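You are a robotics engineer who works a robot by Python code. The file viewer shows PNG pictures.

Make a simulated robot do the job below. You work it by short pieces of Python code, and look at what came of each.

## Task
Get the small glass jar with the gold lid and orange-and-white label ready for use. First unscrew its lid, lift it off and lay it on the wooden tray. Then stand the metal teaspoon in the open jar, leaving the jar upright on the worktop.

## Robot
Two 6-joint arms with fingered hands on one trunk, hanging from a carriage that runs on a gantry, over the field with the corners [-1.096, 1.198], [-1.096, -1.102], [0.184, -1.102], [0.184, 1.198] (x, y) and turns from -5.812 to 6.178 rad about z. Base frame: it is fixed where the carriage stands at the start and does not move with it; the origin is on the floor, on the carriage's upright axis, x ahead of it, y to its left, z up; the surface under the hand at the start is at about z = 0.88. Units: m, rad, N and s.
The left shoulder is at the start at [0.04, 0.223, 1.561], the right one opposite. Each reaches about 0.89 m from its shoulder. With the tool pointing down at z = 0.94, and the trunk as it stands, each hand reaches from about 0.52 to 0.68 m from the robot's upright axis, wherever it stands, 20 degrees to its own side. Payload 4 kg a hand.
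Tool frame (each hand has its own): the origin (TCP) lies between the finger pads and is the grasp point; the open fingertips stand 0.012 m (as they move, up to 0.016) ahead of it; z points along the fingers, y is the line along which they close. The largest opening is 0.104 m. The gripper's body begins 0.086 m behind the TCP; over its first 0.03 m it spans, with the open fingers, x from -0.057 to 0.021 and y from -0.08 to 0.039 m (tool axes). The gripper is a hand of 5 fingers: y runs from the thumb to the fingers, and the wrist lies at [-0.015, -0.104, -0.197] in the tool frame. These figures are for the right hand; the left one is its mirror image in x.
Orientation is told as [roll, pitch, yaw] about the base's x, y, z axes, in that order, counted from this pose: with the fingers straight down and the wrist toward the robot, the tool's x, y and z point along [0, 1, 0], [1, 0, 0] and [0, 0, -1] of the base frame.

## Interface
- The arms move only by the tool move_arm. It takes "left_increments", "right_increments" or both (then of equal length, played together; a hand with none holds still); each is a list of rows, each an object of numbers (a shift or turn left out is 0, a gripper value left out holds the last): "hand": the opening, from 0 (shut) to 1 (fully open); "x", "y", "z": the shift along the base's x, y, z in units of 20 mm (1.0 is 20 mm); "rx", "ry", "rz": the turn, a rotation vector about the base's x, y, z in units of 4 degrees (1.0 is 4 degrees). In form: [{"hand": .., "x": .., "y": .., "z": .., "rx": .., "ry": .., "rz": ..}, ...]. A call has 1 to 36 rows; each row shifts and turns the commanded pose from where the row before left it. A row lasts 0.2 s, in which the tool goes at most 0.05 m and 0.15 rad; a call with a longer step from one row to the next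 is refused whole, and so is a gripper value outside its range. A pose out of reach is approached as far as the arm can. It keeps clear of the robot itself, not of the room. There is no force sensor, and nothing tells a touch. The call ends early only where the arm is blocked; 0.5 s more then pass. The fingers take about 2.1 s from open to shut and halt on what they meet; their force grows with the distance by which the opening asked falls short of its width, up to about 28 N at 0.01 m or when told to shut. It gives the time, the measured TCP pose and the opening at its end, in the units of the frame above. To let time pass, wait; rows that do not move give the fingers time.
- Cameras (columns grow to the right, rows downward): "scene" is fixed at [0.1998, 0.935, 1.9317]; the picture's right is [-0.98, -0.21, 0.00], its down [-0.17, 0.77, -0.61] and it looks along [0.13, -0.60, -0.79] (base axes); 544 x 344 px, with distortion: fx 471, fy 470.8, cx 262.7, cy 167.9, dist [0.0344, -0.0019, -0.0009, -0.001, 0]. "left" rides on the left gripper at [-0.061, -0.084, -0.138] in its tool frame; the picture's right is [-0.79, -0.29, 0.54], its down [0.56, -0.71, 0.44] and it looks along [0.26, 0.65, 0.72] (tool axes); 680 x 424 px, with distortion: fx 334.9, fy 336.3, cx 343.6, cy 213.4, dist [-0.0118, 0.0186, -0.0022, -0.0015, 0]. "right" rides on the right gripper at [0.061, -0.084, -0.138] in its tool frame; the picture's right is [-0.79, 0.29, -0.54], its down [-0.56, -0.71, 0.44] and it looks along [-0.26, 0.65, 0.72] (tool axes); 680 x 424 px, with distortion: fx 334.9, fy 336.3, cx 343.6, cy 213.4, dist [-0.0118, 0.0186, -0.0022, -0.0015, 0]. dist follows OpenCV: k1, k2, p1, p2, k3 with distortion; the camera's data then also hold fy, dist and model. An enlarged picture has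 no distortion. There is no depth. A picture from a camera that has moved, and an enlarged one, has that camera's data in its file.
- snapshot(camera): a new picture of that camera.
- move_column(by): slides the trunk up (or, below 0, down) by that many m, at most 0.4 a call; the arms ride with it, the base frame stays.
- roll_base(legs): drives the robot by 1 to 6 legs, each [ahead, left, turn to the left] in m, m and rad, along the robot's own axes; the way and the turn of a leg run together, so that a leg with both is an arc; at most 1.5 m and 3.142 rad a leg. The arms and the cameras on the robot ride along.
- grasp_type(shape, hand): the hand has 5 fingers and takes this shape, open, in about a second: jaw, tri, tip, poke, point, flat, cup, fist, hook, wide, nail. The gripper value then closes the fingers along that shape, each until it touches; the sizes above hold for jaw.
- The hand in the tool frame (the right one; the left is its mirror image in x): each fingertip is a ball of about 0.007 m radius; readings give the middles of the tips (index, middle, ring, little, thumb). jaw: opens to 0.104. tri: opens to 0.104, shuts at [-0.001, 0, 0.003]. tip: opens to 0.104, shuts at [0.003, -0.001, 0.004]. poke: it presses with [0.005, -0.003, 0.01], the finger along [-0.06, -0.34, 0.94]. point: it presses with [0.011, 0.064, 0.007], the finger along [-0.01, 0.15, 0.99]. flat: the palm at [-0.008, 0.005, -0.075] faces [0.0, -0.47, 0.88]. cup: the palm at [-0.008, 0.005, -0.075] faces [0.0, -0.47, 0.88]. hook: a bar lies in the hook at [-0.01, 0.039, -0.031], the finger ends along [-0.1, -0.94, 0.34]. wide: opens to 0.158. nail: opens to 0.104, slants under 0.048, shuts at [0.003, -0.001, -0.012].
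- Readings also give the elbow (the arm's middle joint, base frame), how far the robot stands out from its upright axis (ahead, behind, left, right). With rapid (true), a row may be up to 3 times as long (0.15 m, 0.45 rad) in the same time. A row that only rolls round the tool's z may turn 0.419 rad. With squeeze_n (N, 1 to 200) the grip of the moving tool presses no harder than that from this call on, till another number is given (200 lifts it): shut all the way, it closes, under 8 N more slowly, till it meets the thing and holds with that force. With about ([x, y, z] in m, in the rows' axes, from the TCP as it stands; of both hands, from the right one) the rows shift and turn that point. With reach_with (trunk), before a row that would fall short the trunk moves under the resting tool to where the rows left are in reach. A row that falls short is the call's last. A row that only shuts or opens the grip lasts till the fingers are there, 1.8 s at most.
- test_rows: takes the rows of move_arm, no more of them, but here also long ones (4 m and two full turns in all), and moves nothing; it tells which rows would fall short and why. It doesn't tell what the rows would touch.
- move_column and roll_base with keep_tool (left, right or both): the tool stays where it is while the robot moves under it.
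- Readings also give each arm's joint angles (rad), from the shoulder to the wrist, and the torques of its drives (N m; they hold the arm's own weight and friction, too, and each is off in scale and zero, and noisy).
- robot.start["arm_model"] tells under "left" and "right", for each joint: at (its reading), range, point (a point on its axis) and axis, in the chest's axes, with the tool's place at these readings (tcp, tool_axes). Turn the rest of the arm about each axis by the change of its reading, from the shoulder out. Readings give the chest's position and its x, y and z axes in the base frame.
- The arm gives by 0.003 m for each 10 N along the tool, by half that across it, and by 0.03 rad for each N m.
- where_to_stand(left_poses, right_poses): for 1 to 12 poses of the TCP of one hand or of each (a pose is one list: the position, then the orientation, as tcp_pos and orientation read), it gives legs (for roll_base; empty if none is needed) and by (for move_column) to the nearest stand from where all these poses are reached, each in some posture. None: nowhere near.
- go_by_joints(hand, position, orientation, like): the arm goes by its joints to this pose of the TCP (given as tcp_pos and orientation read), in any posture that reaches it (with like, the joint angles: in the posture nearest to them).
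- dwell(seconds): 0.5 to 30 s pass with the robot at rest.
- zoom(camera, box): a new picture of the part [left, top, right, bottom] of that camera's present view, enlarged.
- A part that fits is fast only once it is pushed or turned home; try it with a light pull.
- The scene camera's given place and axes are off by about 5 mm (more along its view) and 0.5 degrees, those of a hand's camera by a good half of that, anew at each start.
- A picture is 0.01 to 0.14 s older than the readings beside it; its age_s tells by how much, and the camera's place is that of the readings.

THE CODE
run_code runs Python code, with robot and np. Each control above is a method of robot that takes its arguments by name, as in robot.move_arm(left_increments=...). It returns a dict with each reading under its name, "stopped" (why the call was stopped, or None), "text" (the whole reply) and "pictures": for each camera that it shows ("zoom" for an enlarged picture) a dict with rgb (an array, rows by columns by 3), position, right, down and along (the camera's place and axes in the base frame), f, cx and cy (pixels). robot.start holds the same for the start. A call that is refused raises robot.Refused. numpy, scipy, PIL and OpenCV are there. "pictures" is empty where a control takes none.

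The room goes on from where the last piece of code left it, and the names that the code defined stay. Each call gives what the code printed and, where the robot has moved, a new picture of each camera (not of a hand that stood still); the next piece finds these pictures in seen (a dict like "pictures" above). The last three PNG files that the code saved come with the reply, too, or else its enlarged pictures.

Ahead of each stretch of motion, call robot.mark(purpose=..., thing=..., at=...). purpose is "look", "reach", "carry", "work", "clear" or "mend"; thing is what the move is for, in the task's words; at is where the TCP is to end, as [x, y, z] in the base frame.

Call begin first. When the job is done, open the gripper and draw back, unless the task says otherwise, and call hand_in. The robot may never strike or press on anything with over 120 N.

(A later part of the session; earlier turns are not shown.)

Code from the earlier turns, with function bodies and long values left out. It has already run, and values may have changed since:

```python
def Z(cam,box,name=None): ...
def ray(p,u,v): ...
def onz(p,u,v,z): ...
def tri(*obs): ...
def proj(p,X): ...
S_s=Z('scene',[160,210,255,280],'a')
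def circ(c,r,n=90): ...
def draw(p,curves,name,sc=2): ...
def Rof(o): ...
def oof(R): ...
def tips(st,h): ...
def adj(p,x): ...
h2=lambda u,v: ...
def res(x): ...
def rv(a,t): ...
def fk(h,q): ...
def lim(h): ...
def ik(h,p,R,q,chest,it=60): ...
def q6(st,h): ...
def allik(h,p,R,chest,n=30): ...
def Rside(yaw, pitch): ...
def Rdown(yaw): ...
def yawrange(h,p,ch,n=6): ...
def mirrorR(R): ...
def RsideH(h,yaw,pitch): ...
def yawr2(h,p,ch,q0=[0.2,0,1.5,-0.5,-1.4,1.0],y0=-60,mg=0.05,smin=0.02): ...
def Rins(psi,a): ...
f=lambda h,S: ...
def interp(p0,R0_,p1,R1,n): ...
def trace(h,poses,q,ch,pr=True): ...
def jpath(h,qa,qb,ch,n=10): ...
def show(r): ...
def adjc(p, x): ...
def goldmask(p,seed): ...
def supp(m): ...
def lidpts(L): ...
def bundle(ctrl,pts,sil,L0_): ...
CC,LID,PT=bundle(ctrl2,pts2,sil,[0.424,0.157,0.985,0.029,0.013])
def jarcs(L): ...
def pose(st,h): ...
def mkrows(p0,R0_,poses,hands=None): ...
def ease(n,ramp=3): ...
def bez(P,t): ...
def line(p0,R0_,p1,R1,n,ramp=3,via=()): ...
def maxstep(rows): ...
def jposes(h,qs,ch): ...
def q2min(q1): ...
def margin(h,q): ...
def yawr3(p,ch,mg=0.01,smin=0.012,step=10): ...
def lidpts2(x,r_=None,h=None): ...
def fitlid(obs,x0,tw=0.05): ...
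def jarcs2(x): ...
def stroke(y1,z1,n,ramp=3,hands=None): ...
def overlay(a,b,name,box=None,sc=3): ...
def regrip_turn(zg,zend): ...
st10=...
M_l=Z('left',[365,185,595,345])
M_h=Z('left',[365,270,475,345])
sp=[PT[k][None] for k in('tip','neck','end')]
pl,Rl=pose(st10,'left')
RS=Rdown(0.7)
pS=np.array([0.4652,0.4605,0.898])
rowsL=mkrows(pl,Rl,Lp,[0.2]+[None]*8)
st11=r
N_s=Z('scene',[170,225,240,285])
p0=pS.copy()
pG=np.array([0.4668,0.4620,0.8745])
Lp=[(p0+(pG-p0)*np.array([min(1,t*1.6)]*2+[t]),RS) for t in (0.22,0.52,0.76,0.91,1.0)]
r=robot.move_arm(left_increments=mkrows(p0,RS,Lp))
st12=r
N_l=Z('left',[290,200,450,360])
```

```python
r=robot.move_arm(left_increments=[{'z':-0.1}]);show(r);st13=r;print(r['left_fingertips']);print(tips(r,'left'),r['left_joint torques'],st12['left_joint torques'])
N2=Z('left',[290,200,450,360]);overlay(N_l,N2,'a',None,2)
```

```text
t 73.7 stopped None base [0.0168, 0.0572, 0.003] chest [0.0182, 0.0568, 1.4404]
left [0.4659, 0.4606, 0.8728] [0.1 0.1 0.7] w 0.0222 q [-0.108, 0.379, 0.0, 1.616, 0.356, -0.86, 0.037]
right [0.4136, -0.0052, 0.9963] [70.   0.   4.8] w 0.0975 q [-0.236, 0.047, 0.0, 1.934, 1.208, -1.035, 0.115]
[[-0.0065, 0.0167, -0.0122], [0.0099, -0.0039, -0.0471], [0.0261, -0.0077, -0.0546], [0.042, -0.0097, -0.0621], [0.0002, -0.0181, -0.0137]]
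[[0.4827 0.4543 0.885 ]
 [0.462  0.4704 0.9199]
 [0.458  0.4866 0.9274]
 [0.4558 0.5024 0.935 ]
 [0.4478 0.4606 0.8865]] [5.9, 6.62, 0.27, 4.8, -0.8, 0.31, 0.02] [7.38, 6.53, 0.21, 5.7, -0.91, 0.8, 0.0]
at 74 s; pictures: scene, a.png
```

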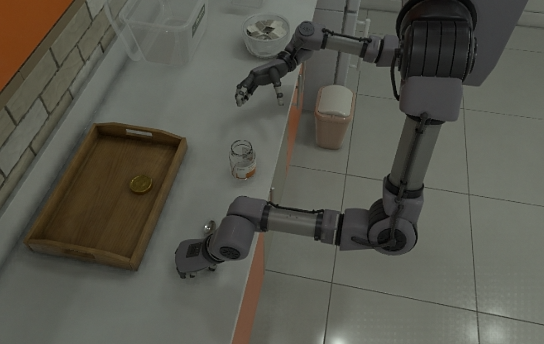

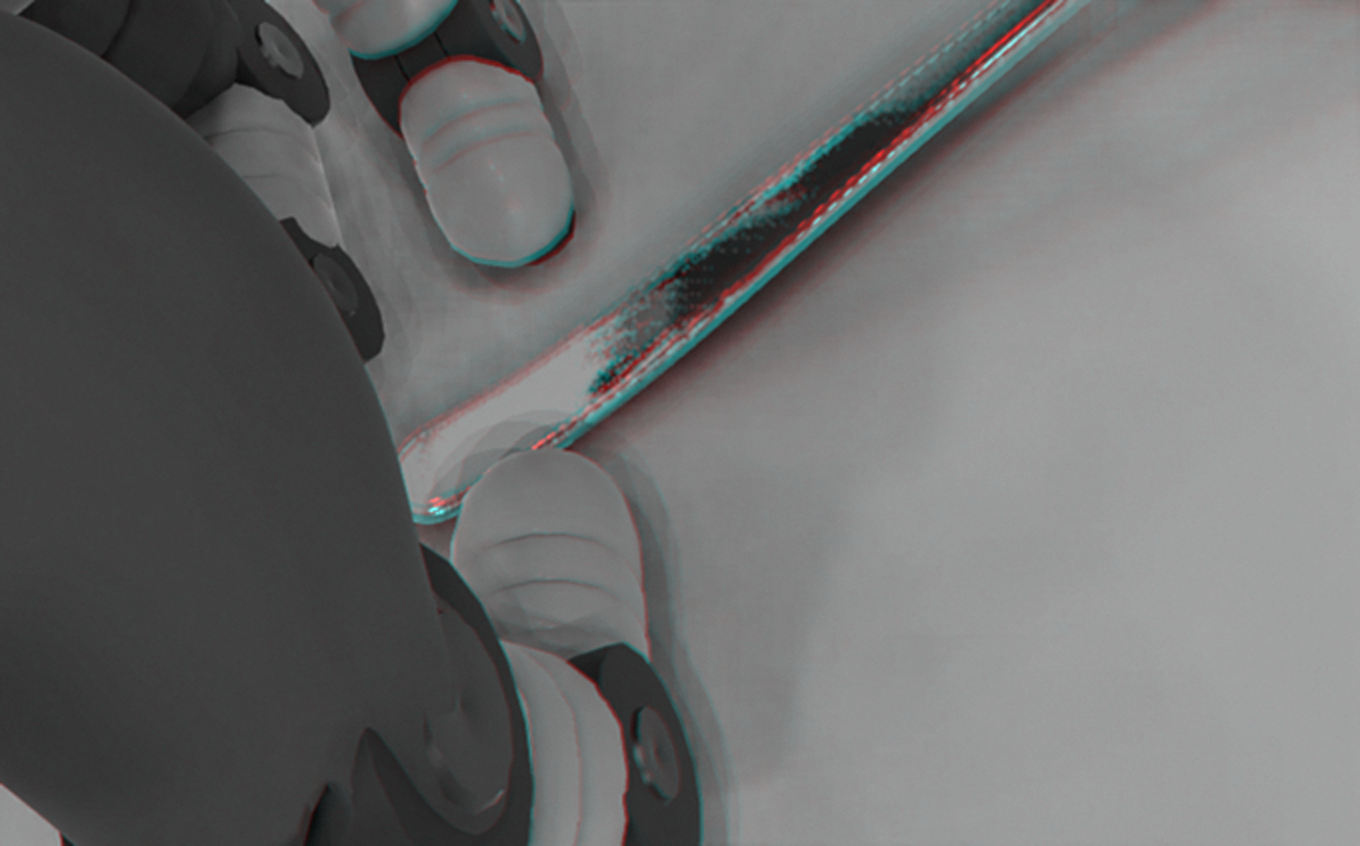

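```python
r=robot.move_arm(left_increments=[{'hand':0.0}],squeeze_n=5);show(r);print(r['left_fingertips'])
N3=Z('left',[290,200,450,360],'a')
print(r['left_width'])
```

```text
t 76.9 stopped None base [0.0168, 0.0572, 0.003] chest [0.0183, 0.0568, 1.4403]
left [0.4663, 0.4609, 0.8728] [0.1 0.  0.7] w 0.0131 q [-0.108, 0.38, 0.0, 1.616, 0.358, -0.86, 0.037]
right [0.4138, -0.0051, 0.9964] [70.   0.   4.8] w 0.0975 q [-0.236, 0.047, 0.0, 1.934, 1.206, -1.035, 0.115]
[[-0.0063, 0.01, -0.0121], [0.0099, -0.0039, -0.0471], [0.0261, -0.0077, -0.0546], [0.042, -0.0097, -0.0621], [0.0008, -0.0139, -0.0135]]
0.0131
at 78 s; pictures: scene, left, a.png
```

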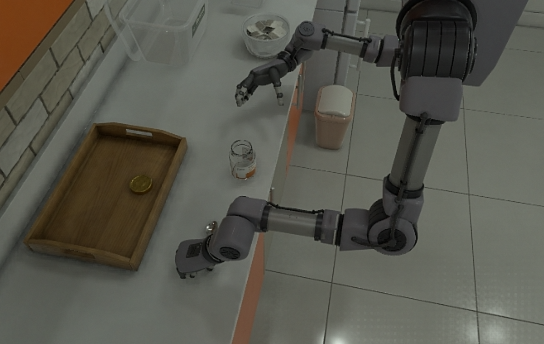

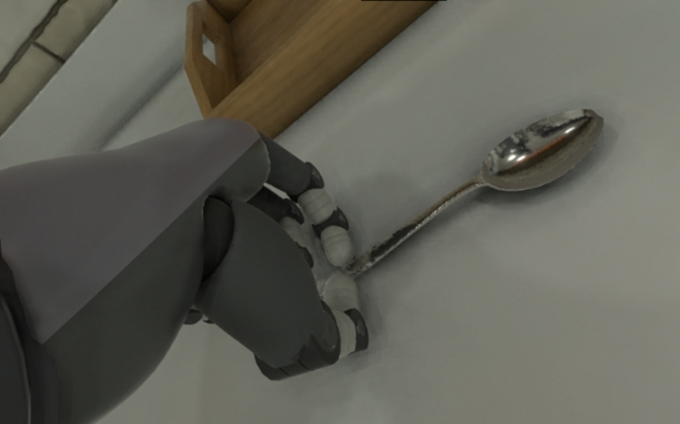

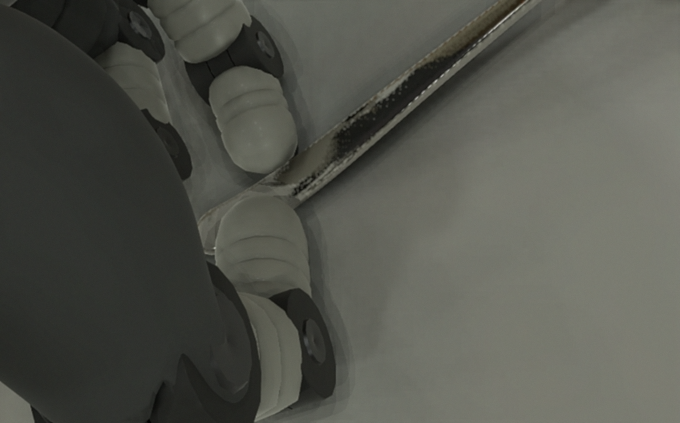

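```python
robot.mark(purpose='carry',thing='metal teaspoon',at=[0.428,0.158,1.0])
r=robot.move_arm(left_increments=[{'z':0.2},{'z':0.4},{'z':0.4},{'z':0.4}]);show(r);st14=r;print(r['left_fingertips'])
N4=Z('left',[290,200,450,360],'a');N5=Z('scene',[170,200,250,285],'b')
```

```text
t 79.3 stopped None base [0.0168, 0.0572, 0.003] chest [0.0181, 0.0567, 1.4403]
left [0.4669, 0.4624, 0.901] [0.1 0.  0.7] w 0.0016 q [-0.122, 0.412, 0.0, 1.702, 0.361, -0.925, 0.08]
right [0.4135, -0.0053, 0.9963] [70.   0.   4.8] w 0.0975 q [-0.236, 0.047, 0.0, 1.934, 1.208, -1.035, 0.115]
[[-0.0055, 0.0055, -0.0107], [0.0101, -0.0033, -0.0567], [0.0273, -0.0061, -0.0641], [0.0437, -0.0086, -0.0686], [-0.0005, -0.0108, -0.0129]]
at 80 s; pictures: scene, left, a.png, b.png
```

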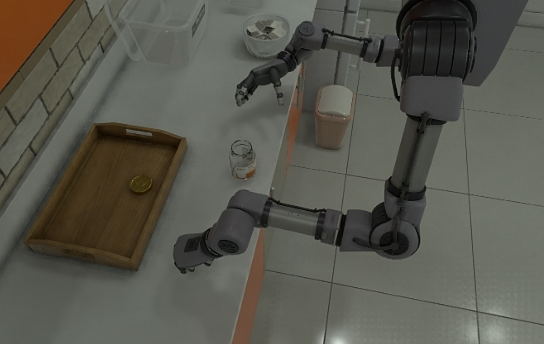

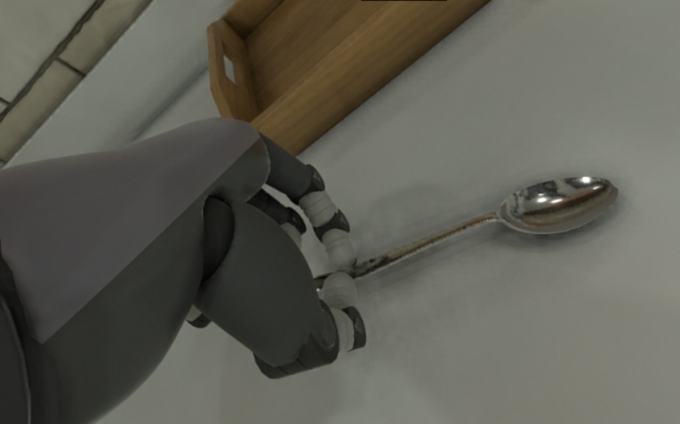

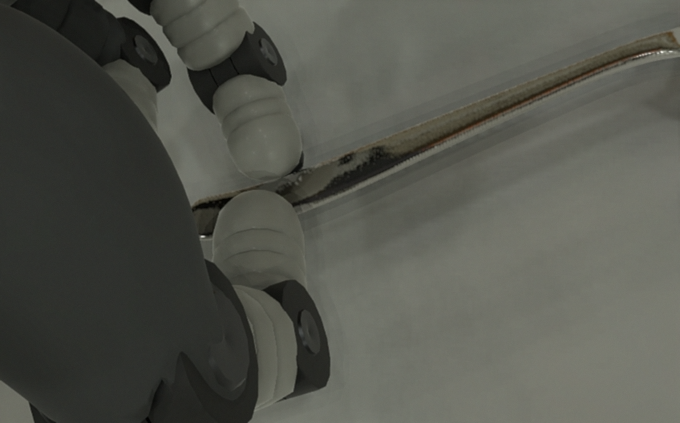

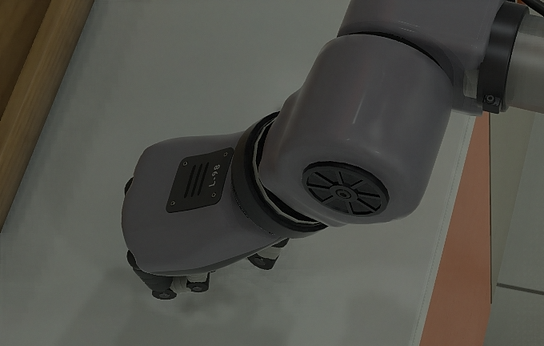

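```python
R2=robot.snapshot(camera='right')['pictures']['right']
u,v=proj(adjc(R2,CC[2]),tips(st14,'left')[0])[0];print(u,v)
O_r=Z('right',[int(u-55),int(v-40),int(u+55),int(v+40)]);draw(adjc(O_r,CC[2]),[t[None] for t in tips(st14,'left')[[0,4]]],'a')
O_l=Z('left',[300,240,400,305]);draw(adjc(O_l,CC[1]),[t[None] for t in tips(st14,'left')[[0,4]]],'b')
O_w=Z('left',[300,130,640,340],'c')
```

```text
169.89245064508071 289.9927521663719
at 85 s; pictures: a.png, b.png, c.png
```

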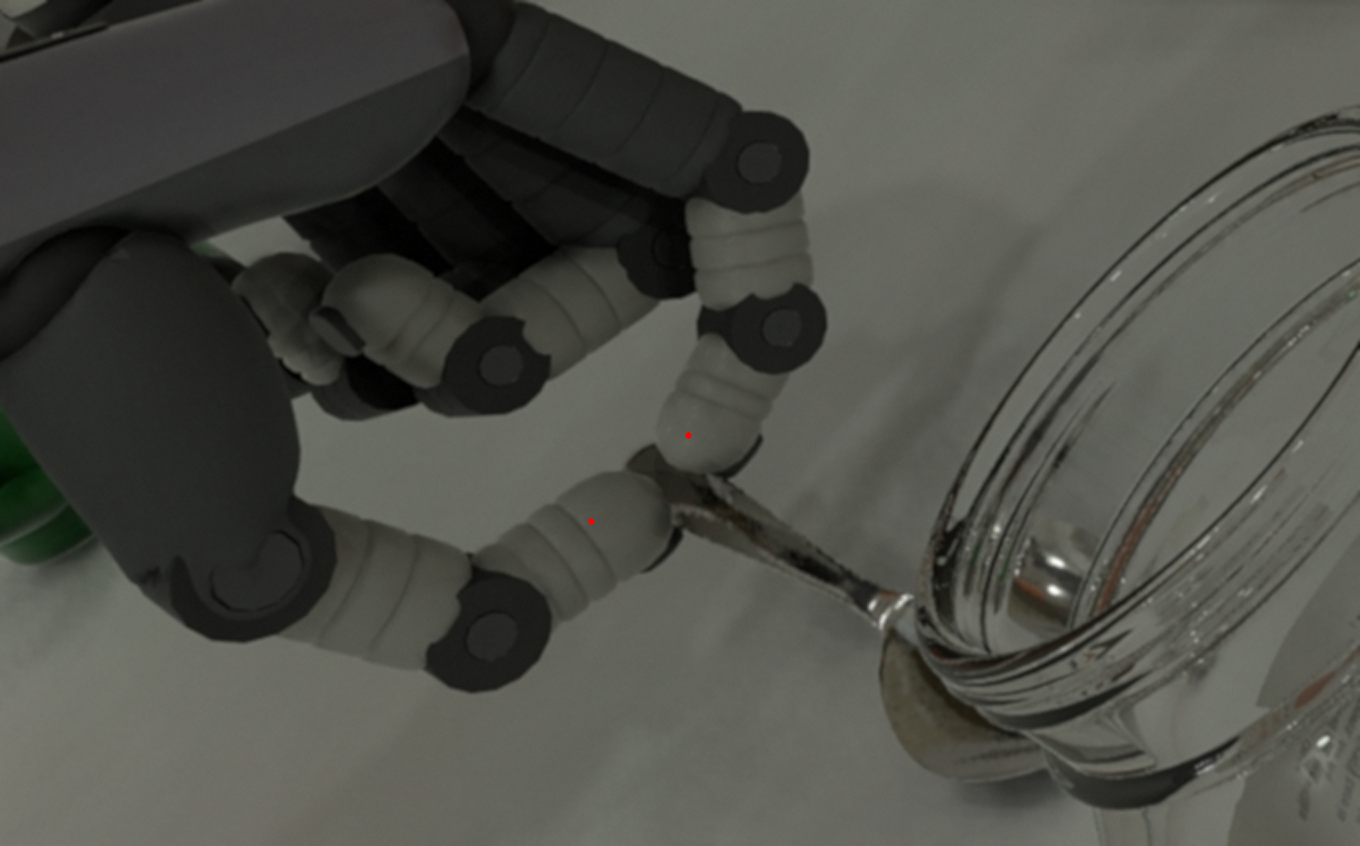

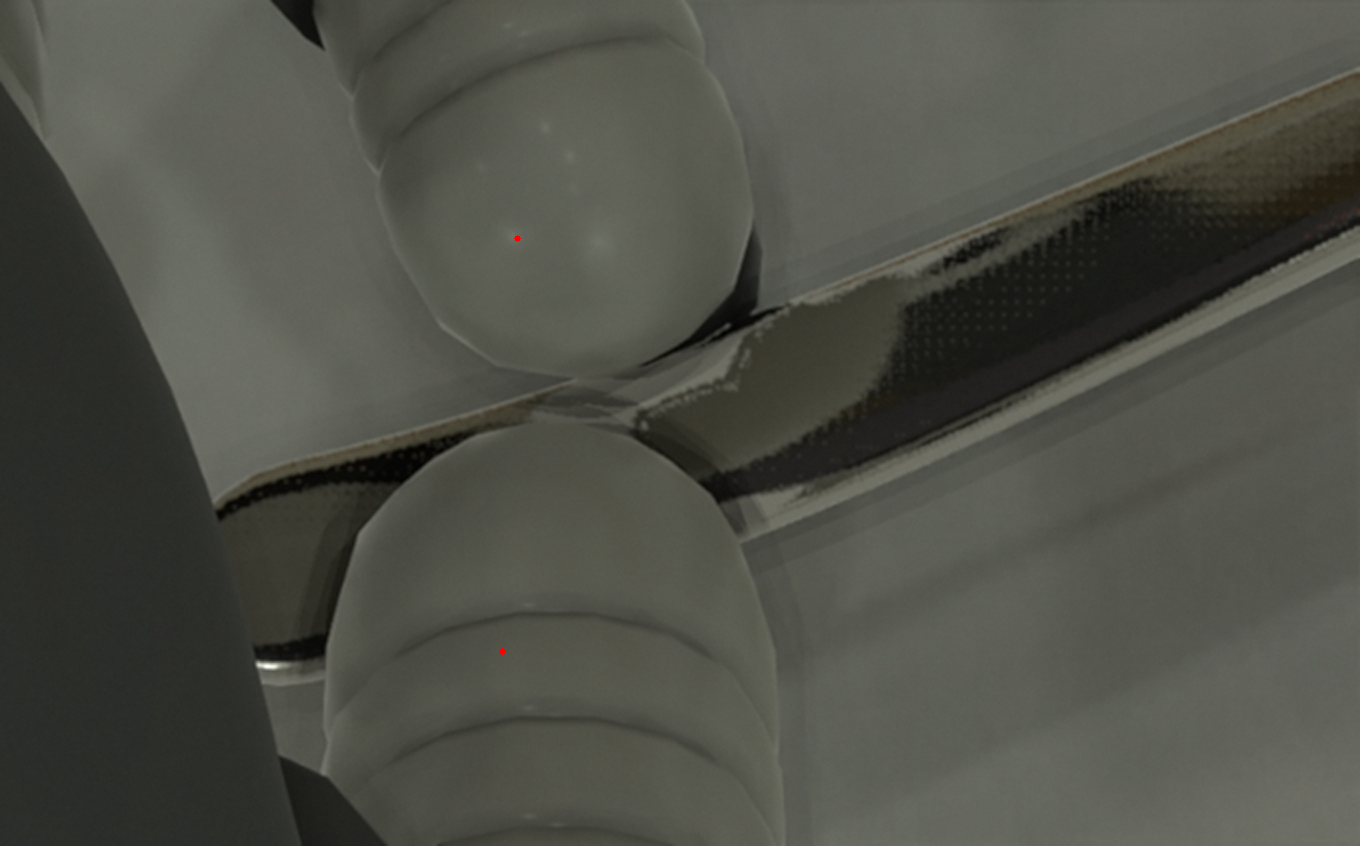

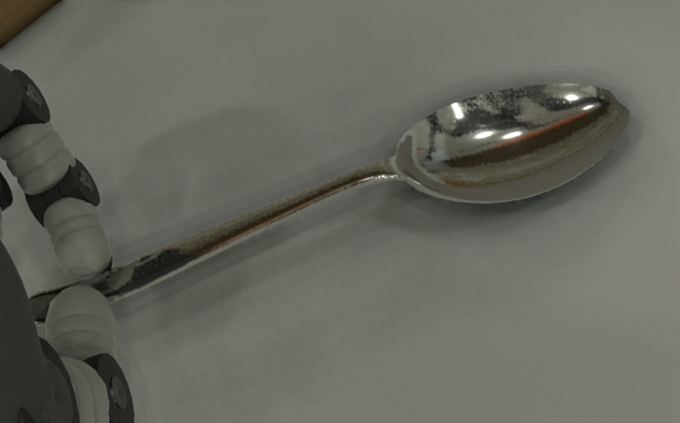

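```python
def sphere_hit(p,u,v,c,r_):
    o,d=ray(p,u,v);b=d@(c-o);disc=b*b-((c-o)@(c-o)-r_*r_)
    return [o+d*(b+s_*np.sqrt(max(disc,0))) for s_ in(-1,1)]
GT=np.array([-0.003,-0.002,-0.0075])
pl,Rl=np.array([0.4668,0.4620,0.9005]),RS
G=pl+Rl@GT;print('G',G)
Oa=adjc(O_w,CC[1])
print('tip',sphere_hit(Oa,622,103,G,0.1197),'neck',sphere_hit(Oa,397,168,G,0.074))
print('tip on z',[onz(Oa,622,103,z) for z in(0.882,0.885,0.89)])
print('neck tri',tri((Oa,397,168),(adjc(O_r,CC[2]),*h2(900,618))))
def depth(th): return 0.0965*np.sin(th)-0.0085*np.cos(th)+np.hypot(0.023*np.sin(th),0.0115*np.cos(th))
def reach_(th): return 0.0965*np.cos(th)+0.0085*np.sin(th)
th0=np.radians(16);yaw0=-8.
def hdir(psi): return rv([0,0,1],np.radians(psi+yaw0))@np.array([0,-1.,0])
Bc=G+hdir(0.7)*reach_(th0);print('bowl centre',Bc)
ch=np.array(st14['chest position'])
def lever(a,psi,extra=0):
    th=th0+np.radians(a);g=Bc-hdir(psi)*reach_(th);g[2]=G[2]+depth(th)-depth(th0)+extra
    R=Rins(psi,a);return g-R@GT,R
for psiE in (-50,-75):
    Lp=[lever(60*t,0.7+(psiE-0.7)*t) for t in ease(14,3)]
    trace('left',Lp,q6(st14,'left'),ch);print(maxstep(mkrows(pl,Rl,Lp)))
```

```text
G [0.4648 0.459  0.908 ]
tip [array([0.411 , 0.3712, 0.9691]), array([0.4445, 0.342 , 0.8925])] neck [array([0.4496, 0.3841, 0.9079]), array([0.4496, 0.3841, 0.9079])]
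tip on z [array([0.449 , 0.3381, 0.882 ]), array([0.4477, 0.3392, 0.885 ]), array([0.4455, 0.3411, 0.89  ])]
neck tri (array([0.453 , 0.3832, 0.8979]), [0.0017098802520118695, 0.0017098802520118049])
bowl centre [0.4528 0.3646 0.908 ]
[0.469 0.461 0.904] [-0.11  0.4   1.71  0.34 -0.94  0.05] e0.0001 sv0.126 dq0.03
[0.474 0.459 0.91 ] [-0.1   0.38  1.72  0.3  -0.96 -0.01] e0.0000 sv0.128 dq0.06
[0.48  0.456 0.919] [-0.09  0.34  1.74  0.23 -0.99 -0.11] e0.0000 sv0.130 dq0.10
[0.485 0.451 0.928] [-0.08  0.31  1.76  0.17 -1.   -0.21] e0.0000 sv0.130 dq0.10
[0.49  0.445 0.937] [-0.08  0.27  1.78  0.11 -0.99 -0.31] e0.0000 sv0.130 dq0.10
[0.494 0.438 0.946] [-0.08  0.23  1.81  0.06 -0.97 -0.41] e0.0000 sv0.129 dq0.10
[0.497 0.431 0.954] [-0.1   0.19  1.83  0.01 -0.94 -0.51] e0.0000 sv0.128 dq0.10
[0.498 0.423 0.961] [-0.12  0.16  1.86 -0.03 -0.89 -0.62] e0.0000 sv0.126 dq0.11
[0.498 0.415 0.968] [-0.15  0.13  1.88 -0.05 -0.83 -0.72] e0.0000 sv0.123 dq0.11
[0.497 0.407 0.975] [-0.18  0.1   1.91 -0.06 -0.76 -0.83] e0.0000 sv0.120 dq0.11
[0.495 0.4   0.981] [-0.22  0.08  1.93 -0.05 -0.68 -0.95] e0.0000 sv0.117 dq0.12
[0.492 0.392 0.986] [-0.26  0.07  1.95 -0.02 -0.59 -1.08] e0.0000 sv0.114 dq0.12
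[0.489 0.387 0.988] [-0.29  0.07  1.96  0.02 -0.53 -1.17] e0.0000 sv0.111 dq0.09
[0.487 0.385 0.99 ] [-0.31  0.07  1.97  0.05 -0.5  -1.22] e0.0000 sv0.110 dq0.05
(np.float64(0.011808074298546736), np.float64(0.11423517764411345))
[0.47  0.461 0.904] [-0.11  0.4   1.7   0.35 -0.94  0.03] e0.0001 sv0.125 dq0.05
[0.477 0.459 0.91 ] [-0.09  0.39  1.71  0.33 -0.96 -0.06] e0.0000 sv0.127 dq0.09
[0.486 0.453 0.919] [-0.07  0.36  1.73  0.3  -0.99 -0.2 ] e0.0000 sv0.128 dq0.14
[0.495 0.447 0.928] [-0.05  0.33  1.75  0.28 -1.   -0.34] e0.0000 sv0.129 dq0.14
[0.501 0.439 0.937] [-0.05  0.3   1.77  0.26 -0.99 -0.48] e0.0000 sv0.128 dq0.14
[0.507 0.43  0.946] [-0.06  0.27  1.8   0.25 -0.97 -0.62] e0.0000 sv0.127 dq0.14
[0.51  0.42  0.954] [-0.08  0.25  1.84  0.25 -0.94 -0.76] e0.0000 sv0.126 dq0.14
[0.512 0.41  0.961] [-0.11  0.24  1.87  0.28 -0.9  -0.91] e0.0000 sv0.123 dq0.15
[0.511 0.4   0.968] [-0.14  0.24  1.91  0.33 -0.85 -1.06] e0.0000 sv0.120 dq0.15
[0.509 0.391 0.975] [-0.18  0.25  1.95  0.4  -0.79 -1.21] e0.0000 sv0.115 dq0.16
[0.505 0.382 0.981] [-0.23  0.28  1.98  0.52 -0.73 -1.38] e0.0000 sv0.107 dq0.17
[0.499 0.375 0.986] [-0.27  0.33  2.    0.67 -0.65 -1.56] e0.0000 sv0.095 dq0.18
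[0.495 0.37  0.988] [-0.3   0.38  2.01  0.8  -0.6  -1.7 ] e0.0000 sv0.085 dq0.14
[0.492 0.369 0.99 ] [-0.32  0.4   2.01  0.88 -0.58 -1.78] e0.0000 sv0.079 dq0.08
(np.float64(0.01416182943690539), np.float64(0.14046361698846271))
at 85 s; pictures: none, as the robot has not moved
```

```python
Lp=[lever(60*t,0.7+(-72-0.7)*t,extra=0.002*t+0.008*max(0,(t-0.7)/0.3)**2) for t in ease(17,3)]
rowsL=mkrows(pl,Rl,Lp);print(maxstep(rowsL))
t=robot.test_rows(left_increments=rowsL)['text'];print(t)
if 'fall short' not in t:
    r=robot.move_arm(left_increments=rowsL);show(r);st15=r;print(r['left_fingertips']);cmdL=Lp[-1]
    P_l=Z('left',[300,130,640,340],'a');P_l2=Z('left',[300,240,400,305],'b')
    u,v=proj(adjc(R2,CC[2]),tips(st15,'left')[0]-[0,0,0.05])[0]
    P_r=Z('right',[int(u-80),int(v-60),int(u+80),int(v+60)],'c')
```

```text
(np.float64(0.01119814962929144), np.float64(0.10966536412909982))
every row is in reach
left fingertips at the last pose, as now bent (base frame): [[0.48, 0.361, 1.0], [0.448, 0.359, 1.037], [0.45, 0.362, 1.055], [0.452, 0.366, 1.071], [0.477, 0.379, 1.006]]
t 90.8 stopped None base [0.0168, 0.0572, 0.003] chest [0.0181, 0.0566, 1.4403]
left [0.4921, 0.3704, 0.9996] [ 60.   -0.1 -72.1] w 0.0017 q [-0.326, 0.375, 0.0, 2.047, 0.756, -0.576, -1.669]
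right [0.4136, -0.0055, 0.9963] [69.9  0.   4.8] w 0.0975 q [-0.236, 0.047, 0.0, 1.934, 1.208, -1.035, 0.115]
[[-0.0055, 0.0055, -0.0107], [0.0101, -0.0033, -0.0567], [0.0273, -0.0061, -0.0641], [0.0437, -0.0086, -0.0686], [-0.0009, -0.0101, -0.0125]]
at 92 s; pictures: scene, left, a.png, b.png, c.png
```

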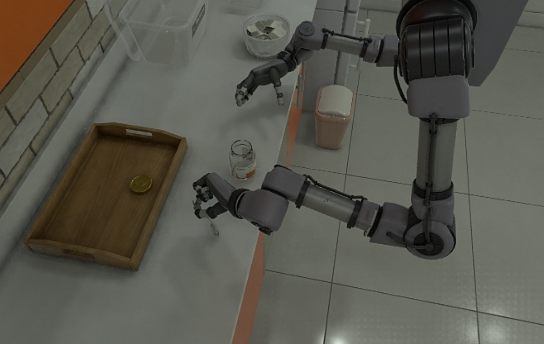

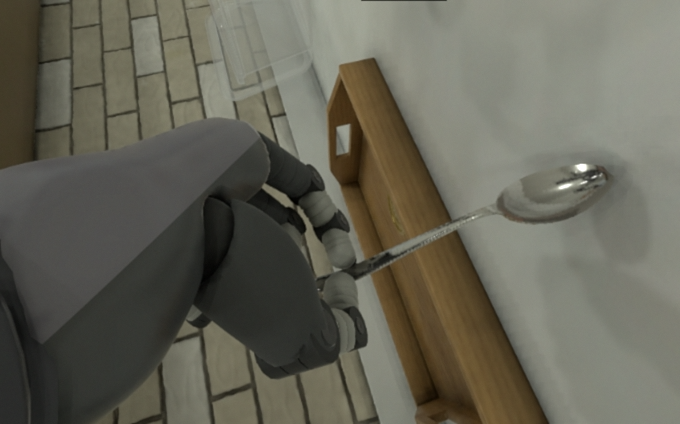

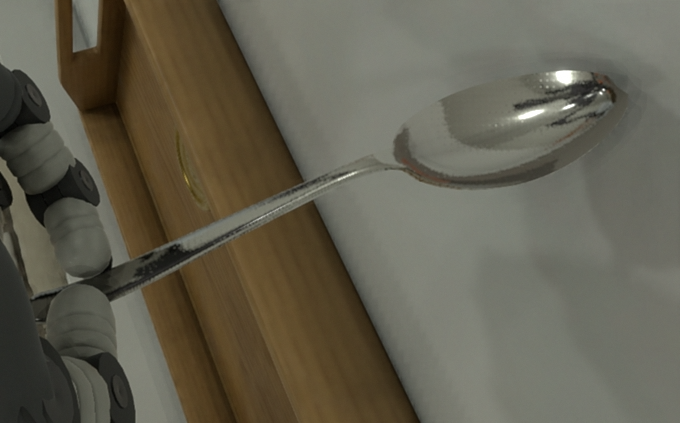

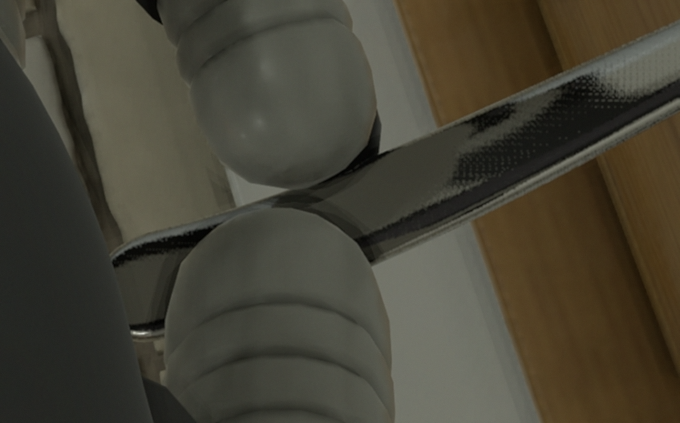

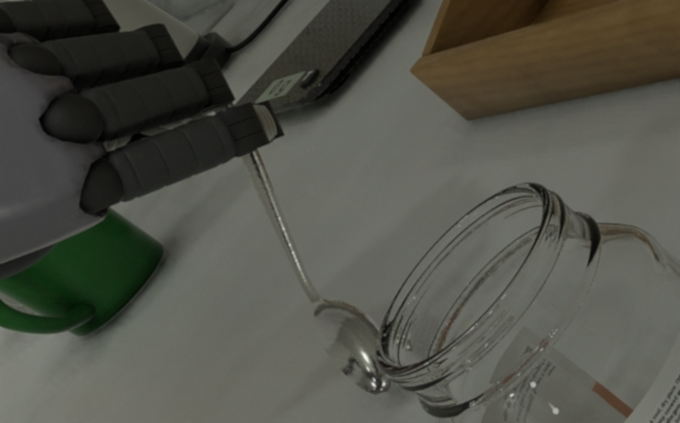

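```python
P_s=Z('scene',[185,195,245,250],'a')
Q_s=Z('scene',[215,130,275,190]);Q_r=Z('right',[180,245,330,385])
Pl,Pr=adjc(P_l,CC[1]),adjc(P_r,CC[2])
tipW,e1=tri((Pl,616,88),(Pr,385,388));neckW,e2=tri((Pl,392,160),(Pr,316,301));print(tipW,e1,neckW,e2)
pl,Rl=pose(st15,'left');print('G',pl+Rl@GT,'tip tool',Rl.T@(tipW-pl),'neck tool',Rl.T@(neckW-pl),np.linalg.norm(tipW-pl-Rl@GT))
def mouth(x,y,z=0.985): return [circ([x,y,z],0.027),circ([x,y,z],0.0235),circ([x,y,0.948],0.036),circ([x,y,0.886],0.0355)]
draw(adjc(Q_s,CC[0]),mouth(0.426,0.159),'b');draw(adjc(Q_r,CC[2]),mouth(0.426,0.159),'c')
```

```text
[0.4407 0.3719 0.8874] [0.0010931073319249127, 0.0010931073319248382] [0.4526 0.3695 0.9329] [0.0008864310411710738, 0.0008864310411712773]
G [0.4839 0.3699 1.0008] tip tool [-0.1213 -0.0173  0.0142] neck tool [-0.0767 -0.0113  0.0006] 0.12125754957891141
at 95 s; pictures: a.png, b.png, c.png
```

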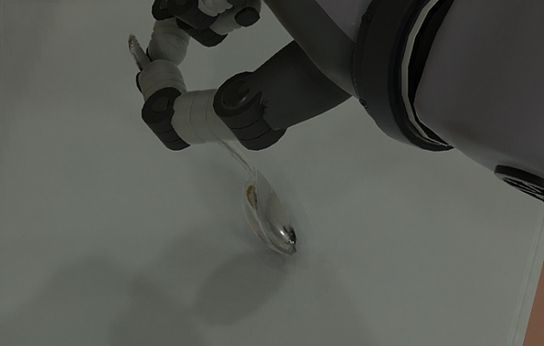

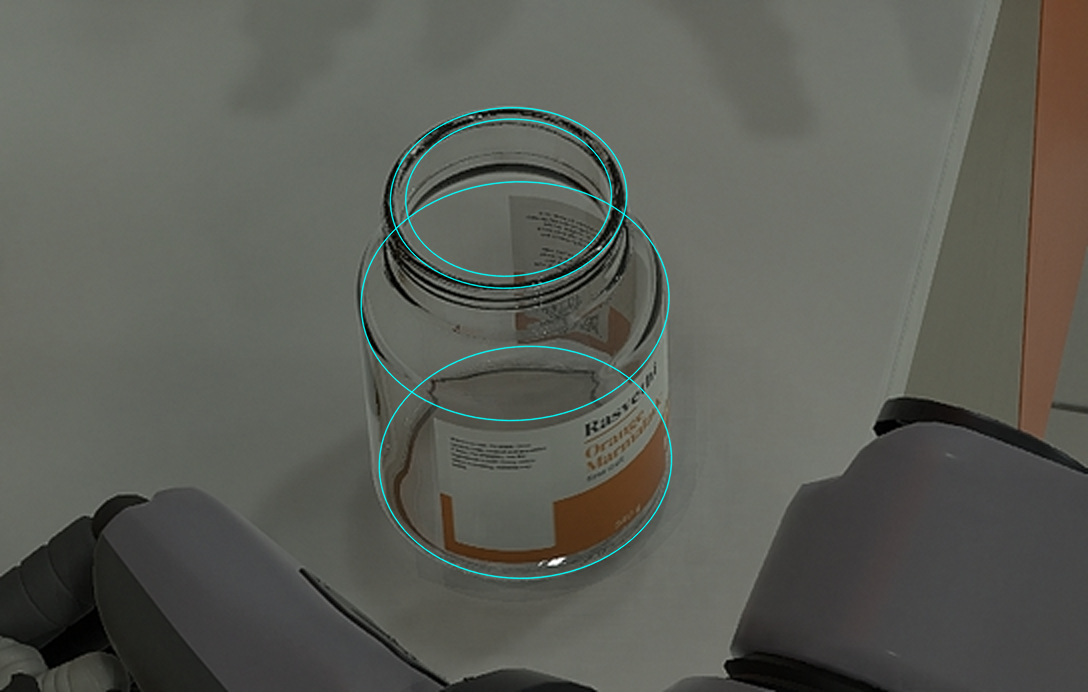

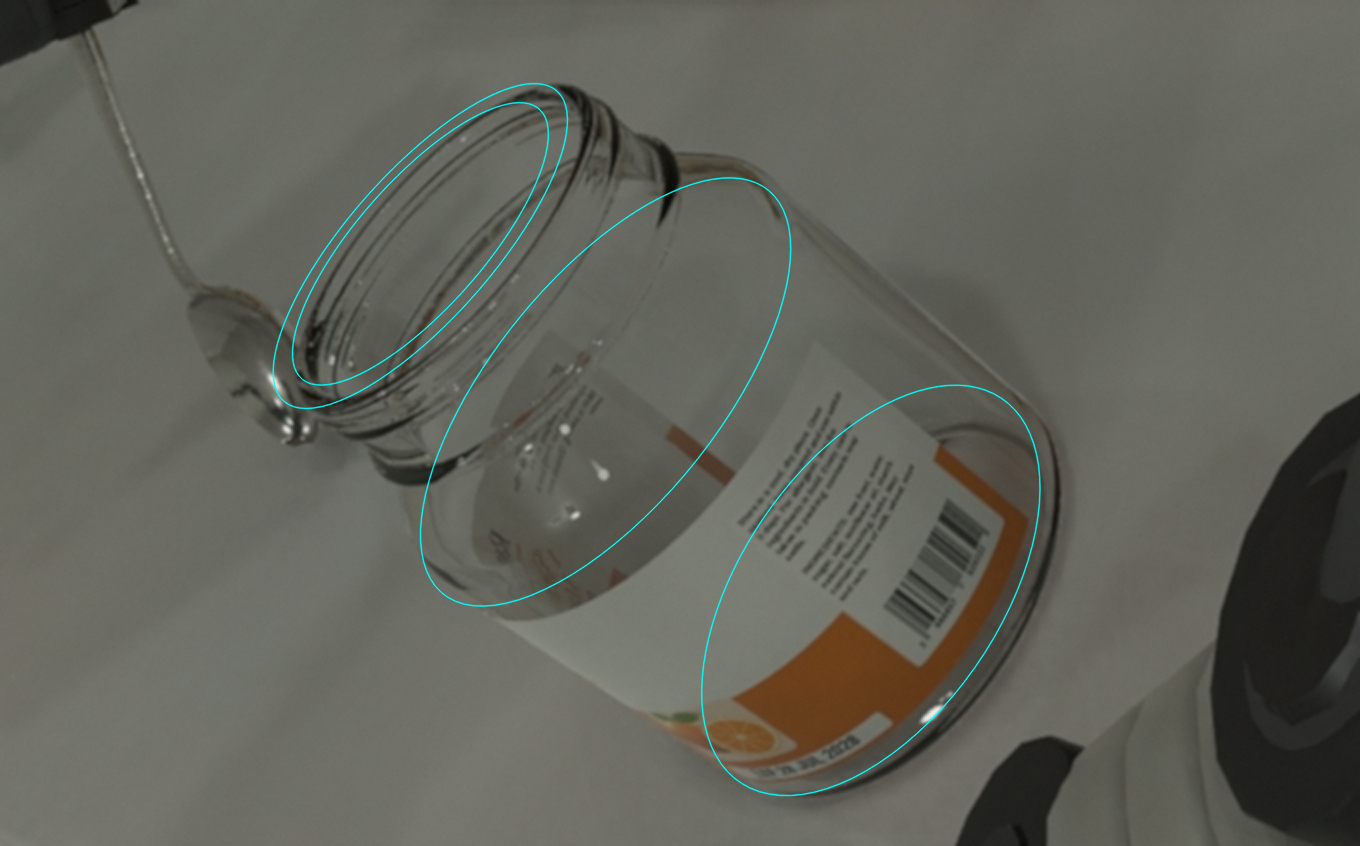

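```python
p14,R14=pose(st14,'left');Oa_r=adjc(O_r,CC[2])
def toolplane(uv,xt):
    o,d=ray(Oa_r,*h2(uv[0]-18,uv[1]+8));o=R14.T@(o-p14);d=R14.T@d;return o+d*(xt-o[0])/d[0]
idx=[np.array([-0.0055,0.0055,-0.0107]),toolplane((780,328),-0.008),toolplane((758,162),-0.0095),toolplane((480,50),-0.012)]
thb=[np.array([-0.0007,-0.0104,-0.0127]),toolplane((492,636),-0.001),toolplane((255,572),-0.002),toolplane((90,280),-0.004)]
print(np.array(idx),np.array(thb))
FP=[];FR=[]
for chn,rr in((idx,(0.008,0.009,0.010,0.012)),(thb,(0.009,0.011,0.014,0.018))):
    for k in range(3):
        for t in np.linspace(0,1,6):FP.append(chn[k]+(chn[k+1]-chn[k])*t);FR.append(rr[k]+(rr[k+1]-rr[k])*t)
FP,FR=np.array(FP),np.array(FR)
MC=np.array([0.428,0.158]);RIM=0.983
def clear(p,R):
    W=p+FP@R.T;rad=np.linalg.norm(W[:,:2]-MC,axis=1);return (np.hypot(np.maximum(np.abs(rad-0.0255)-0.002,0),np.maximum(W[:,2]-RIM,0))-FR).min()
TIP=np.array([-0.1213,-0.0173,0.0142]);NECK=np.array([-0.0767,-0.0113,0.0006]);BOWL=(TIP+NECK)/2
def Rsp(head,lean):
    u=(TIP-GT)/np.linalg.norm(TIP-GT);w=np.array([0,0,1.])-u[2]*u;w/=np.linalg.norm(w)
    hd=np.array([np.cos(np.radians(head)),np.sin(np.radians(head)),0]);l=np.radians(lean)
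    U=-hd*np.sin(l)+np.array([0,0,-1.])*np.cos(l);W=hd*np.cos(l)+np.array([0,0,-1.])*np.sin(l)
    return np.stack([U,W,np.cross(U,W)],1)@np.stack([u,w,np.cross(u,w)],1).T,hd
for head in (-15,-25,-35):
  for lean in (12,16,20):
    R,hd=Rsp(head,lean);tp=np.r_[MC,0.884]-0.019*hd;p=tp-R@TIP
    q,e,sv,P=ik('left',p,R,[-0.3,0.2,1.9,1.4,-1.1,-2.4],ch)
    p2=np.r_[MC,1.025]-R@BOWL;q2,e2,sv2,P=ik('left',p2,R,q,ch)
    print(head,lean,np.round(p,3),'clear %.4f'%clear(p,R),'G off %.3f'%((p+R@GT-np.r_[MC,0])@hd),np.round(q,2),'m%.2f'%margin('left',q),'| top',np.round(q2,2),'e%.4f m%.2f'%(e2,margin('left',q2)))
```

```text
[[-0.0055  0.0055 -0.0107]
 [-0.008   0.0226 -0.0116]
 [-0.0095  0.04   -0.0307]
 [-0.012   0.0286 -0.0736]] [[-0.0007 -0.0104 -0.0127]
 [-0.001  -0.0331 -0.0156]
 [-0.002  -0.0423 -0.048 ]
 [-0.004  -0.0232 -0.0907]]
-15 12 [0.441 0.153 1.003] clear 0.0101 G off 0.006 [-0.34 -0.01  2.1   1.15 -1.02 -2.41] m0.19 | top [-0.24 -0.11  2.38  0.92 -1.26 -2.08] e0.0000 m0.09
-15 16 [0.449 0.151 1.   ] clear 0.0088 G off 0.014 [-0.3  -0.05  2.1   1.05 -1.08 -2.32] m0.16 | top [-0.18 -0.15  2.37  0.86 -1.35 -2.02] e0.0000 m0.06
-15 20 [0.457 0.149 0.997] clear 0.0066 G off 0.022 [-0.25 -0.08  2.08  0.96 -1.14 -2.23] m0.13 | top [-0.13 -0.18  2.35  0.8  -1.42 -1.96] e0.0000 m0.03
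-25 12 [0.44  0.15  1.003] clear 0.0101 G off 0.006 [-0.26  0.09  2.04  1.29 -1.14 -2.45] m0.30 | top [-0.17  0.05  2.33  1.13 -1.3  -2.08] e0.0000 m0.18
-25 16 [0.448 0.147 1.   ] clear 0.0088 G off 0.014 [-0.22  0.05  2.04  1.2  -1.2  -2.36] m0.26 | top [-0.12  0.    2.32  1.06 -1.39 -2.02] e0.0000 m0.20
-25 20 [0.455 0.144 0.997] clear 0.0066 G off 0.022 [-0.18  0.01  2.03  1.11 -1.26 -2.28] m0.22 | top [-0.07 -0.04  2.3   1.   -1.48 -1.96] e0.0000 m0.16
-35 12 [0.439 0.148 1.003] clear 0.0101 G off 0.006 [-0.18  0.16  1.97  1.42 -1.28 -2.5 ] m0.37 | top [-0.09  0.16  2.25  1.33 -1.36 -2.13] e0.0000 m0.26
-35 16 [0.446 0.144 1.   ] clear 0.0088 G off 0.014 [-0.14  0.12  1.97  1.32 -1.34 -2.41] m0.32 | top [-0.05  0.11  2.25  1.25 -1.46 -2.06] e0.0000 m0.27
-35 20 [0.452 0.139 0.997] clear 0.0066 G off 0.022 [-0.11  0.07  1.96  1.22 -1.4  -2.34] m0.28 | top [-0.01  0.05  2.23  1.18 -1.55 -2.  ] e0.0000 m0.26
at 95 s; pictures: none, as the robot has not moved
```

```python
RI,hd=Rsp(-22,17)
p0,R0c=cmdL
b0=p0+R0c@BOWL;b1=np.r_[MC,1.022]-0.002*hd
Bp=line(b0,R0c,b1,RI,19,5,via=[b0+[0,-0.005,0.13],[0.432,0.24,1.075]])
Lp=[(b-R@BOWL,R) for b,R in Bp]
print(np.round([p+R@TIP for p,R in Lp],3));trace('left',Lp[::3],q6(st15,'left'),ch)
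rowsL=mkrows(p0,R0c,Lp);print(maxstep(rowsL))
t=robot.test_rows(left_increments=rowsL)['text'];print(t)
if 'fall short' not in t:
    r=robot.move_arm(left_increments=rowsL);show(r);st16=r;cmdL=Lp[-1]
    U_r=Z('right',[90,150,330,385]);U_l=Z('left',[440,100,680,300]);U_s=Z('scene',[205,95,285,190])
    pl,Rl=pose(r,'left');ex=[(pl+Rl@X)[None] for X in(TIP,NECK)]+mouth(*MC,RIM)[:2]
    draw(adjc(U_r,CC[2]),ex,'a');draw(adjc(U_l,CC[1]),ex,'b');draw(adjc(U_s,CC[0]),ex,'c')
```

```text
[[0.441 0.372 0.893]
 [0.441 0.371 0.903]
 [0.441 0.369 0.917]
 [0.44  0.364 0.934]
 [0.44  0.356 0.954]
 [0.439 0.346 0.971]
 [0.437 0.333 0.986]
 [0.436 0.319 0.998]
 [0.434 0.303 1.008]
 [0.433 0.287 1.015]
 [0.431 0.269 1.02 ]
 [0.429 0.25  1.023]
 [0.428 0.232 1.023]
 [0.426 0.213 1.02 ]
 [0.425 0.195 1.015]
 [0.424 0.181 1.01 ]
 [0.423 0.17  1.005]
 [0.422 0.164 1.001]
 [0.422 0.16  0.999]]
[0.492 0.37  1.005] [-0.33  0.38  2.06  0.76 -0.58 -1.66] e0.0001 sv0.086 dq0.01
[0.491 0.36  1.047] [-0.33  0.49  2.17  0.81 -0.64 -1.59] e0.0000 sv0.085 dq0.11
[0.486 0.326 1.099] [-0.31  0.56  2.3   0.9  -0.74 -1.56] e0.0001 sv0.076 dq0.13
[0.479 0.275 1.129] [-0.24  0.47  2.38  0.97 -0.92 -1.62] e0.0000 sv0.071 dq0.18
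[0.472 0.218 1.137] [-0.17  0.25  2.41  0.99 -1.15 -1.75] e0.0002 sv0.072 dq0.23
[0.465 0.164 1.125] [-0.14  0.03  2.37  0.99 -1.33 -1.92] e0.0001 sv0.079 dq0.22
[0.462 0.143 1.114] [-0.14 -0.04  2.33  0.99 -1.39 -2.  ] e0.0000 sv0.083 dq0.08
(np.float64(0.021961050329162308), np.float64(0.04317357027648476))
every row is in reach
left fingertips at the last pose, as now bent (base frame): [[0.447, 0.142, 1.115], [0.419, 0.163, 1.149], [0.423, 0.167, 1.167], [0.427, 0.171, 1.183], [0.454, 0.158, 1.119]]
t 101.7 stopped None base [0.0168, 0.0572, 0.003] chest [0.0181, 0.0568, 1.4403]
left [0.4604, 0.1424, 1.1154] [  62.3   -6.5 -108.8] w 0.0022 q [-0.14, -0.035, 0.0, 2.332, 0.995, -1.388, -1.998]
right [0.4135, -0.0052, 0.9963] [70.   0.   4.8] w 0.0975 q [-0.236, 0.047, 0.0, 1.934, 1.208, -1.035, 0.115]
at 103 s; pictures: scene, left, a.png, b.png, c.png
```

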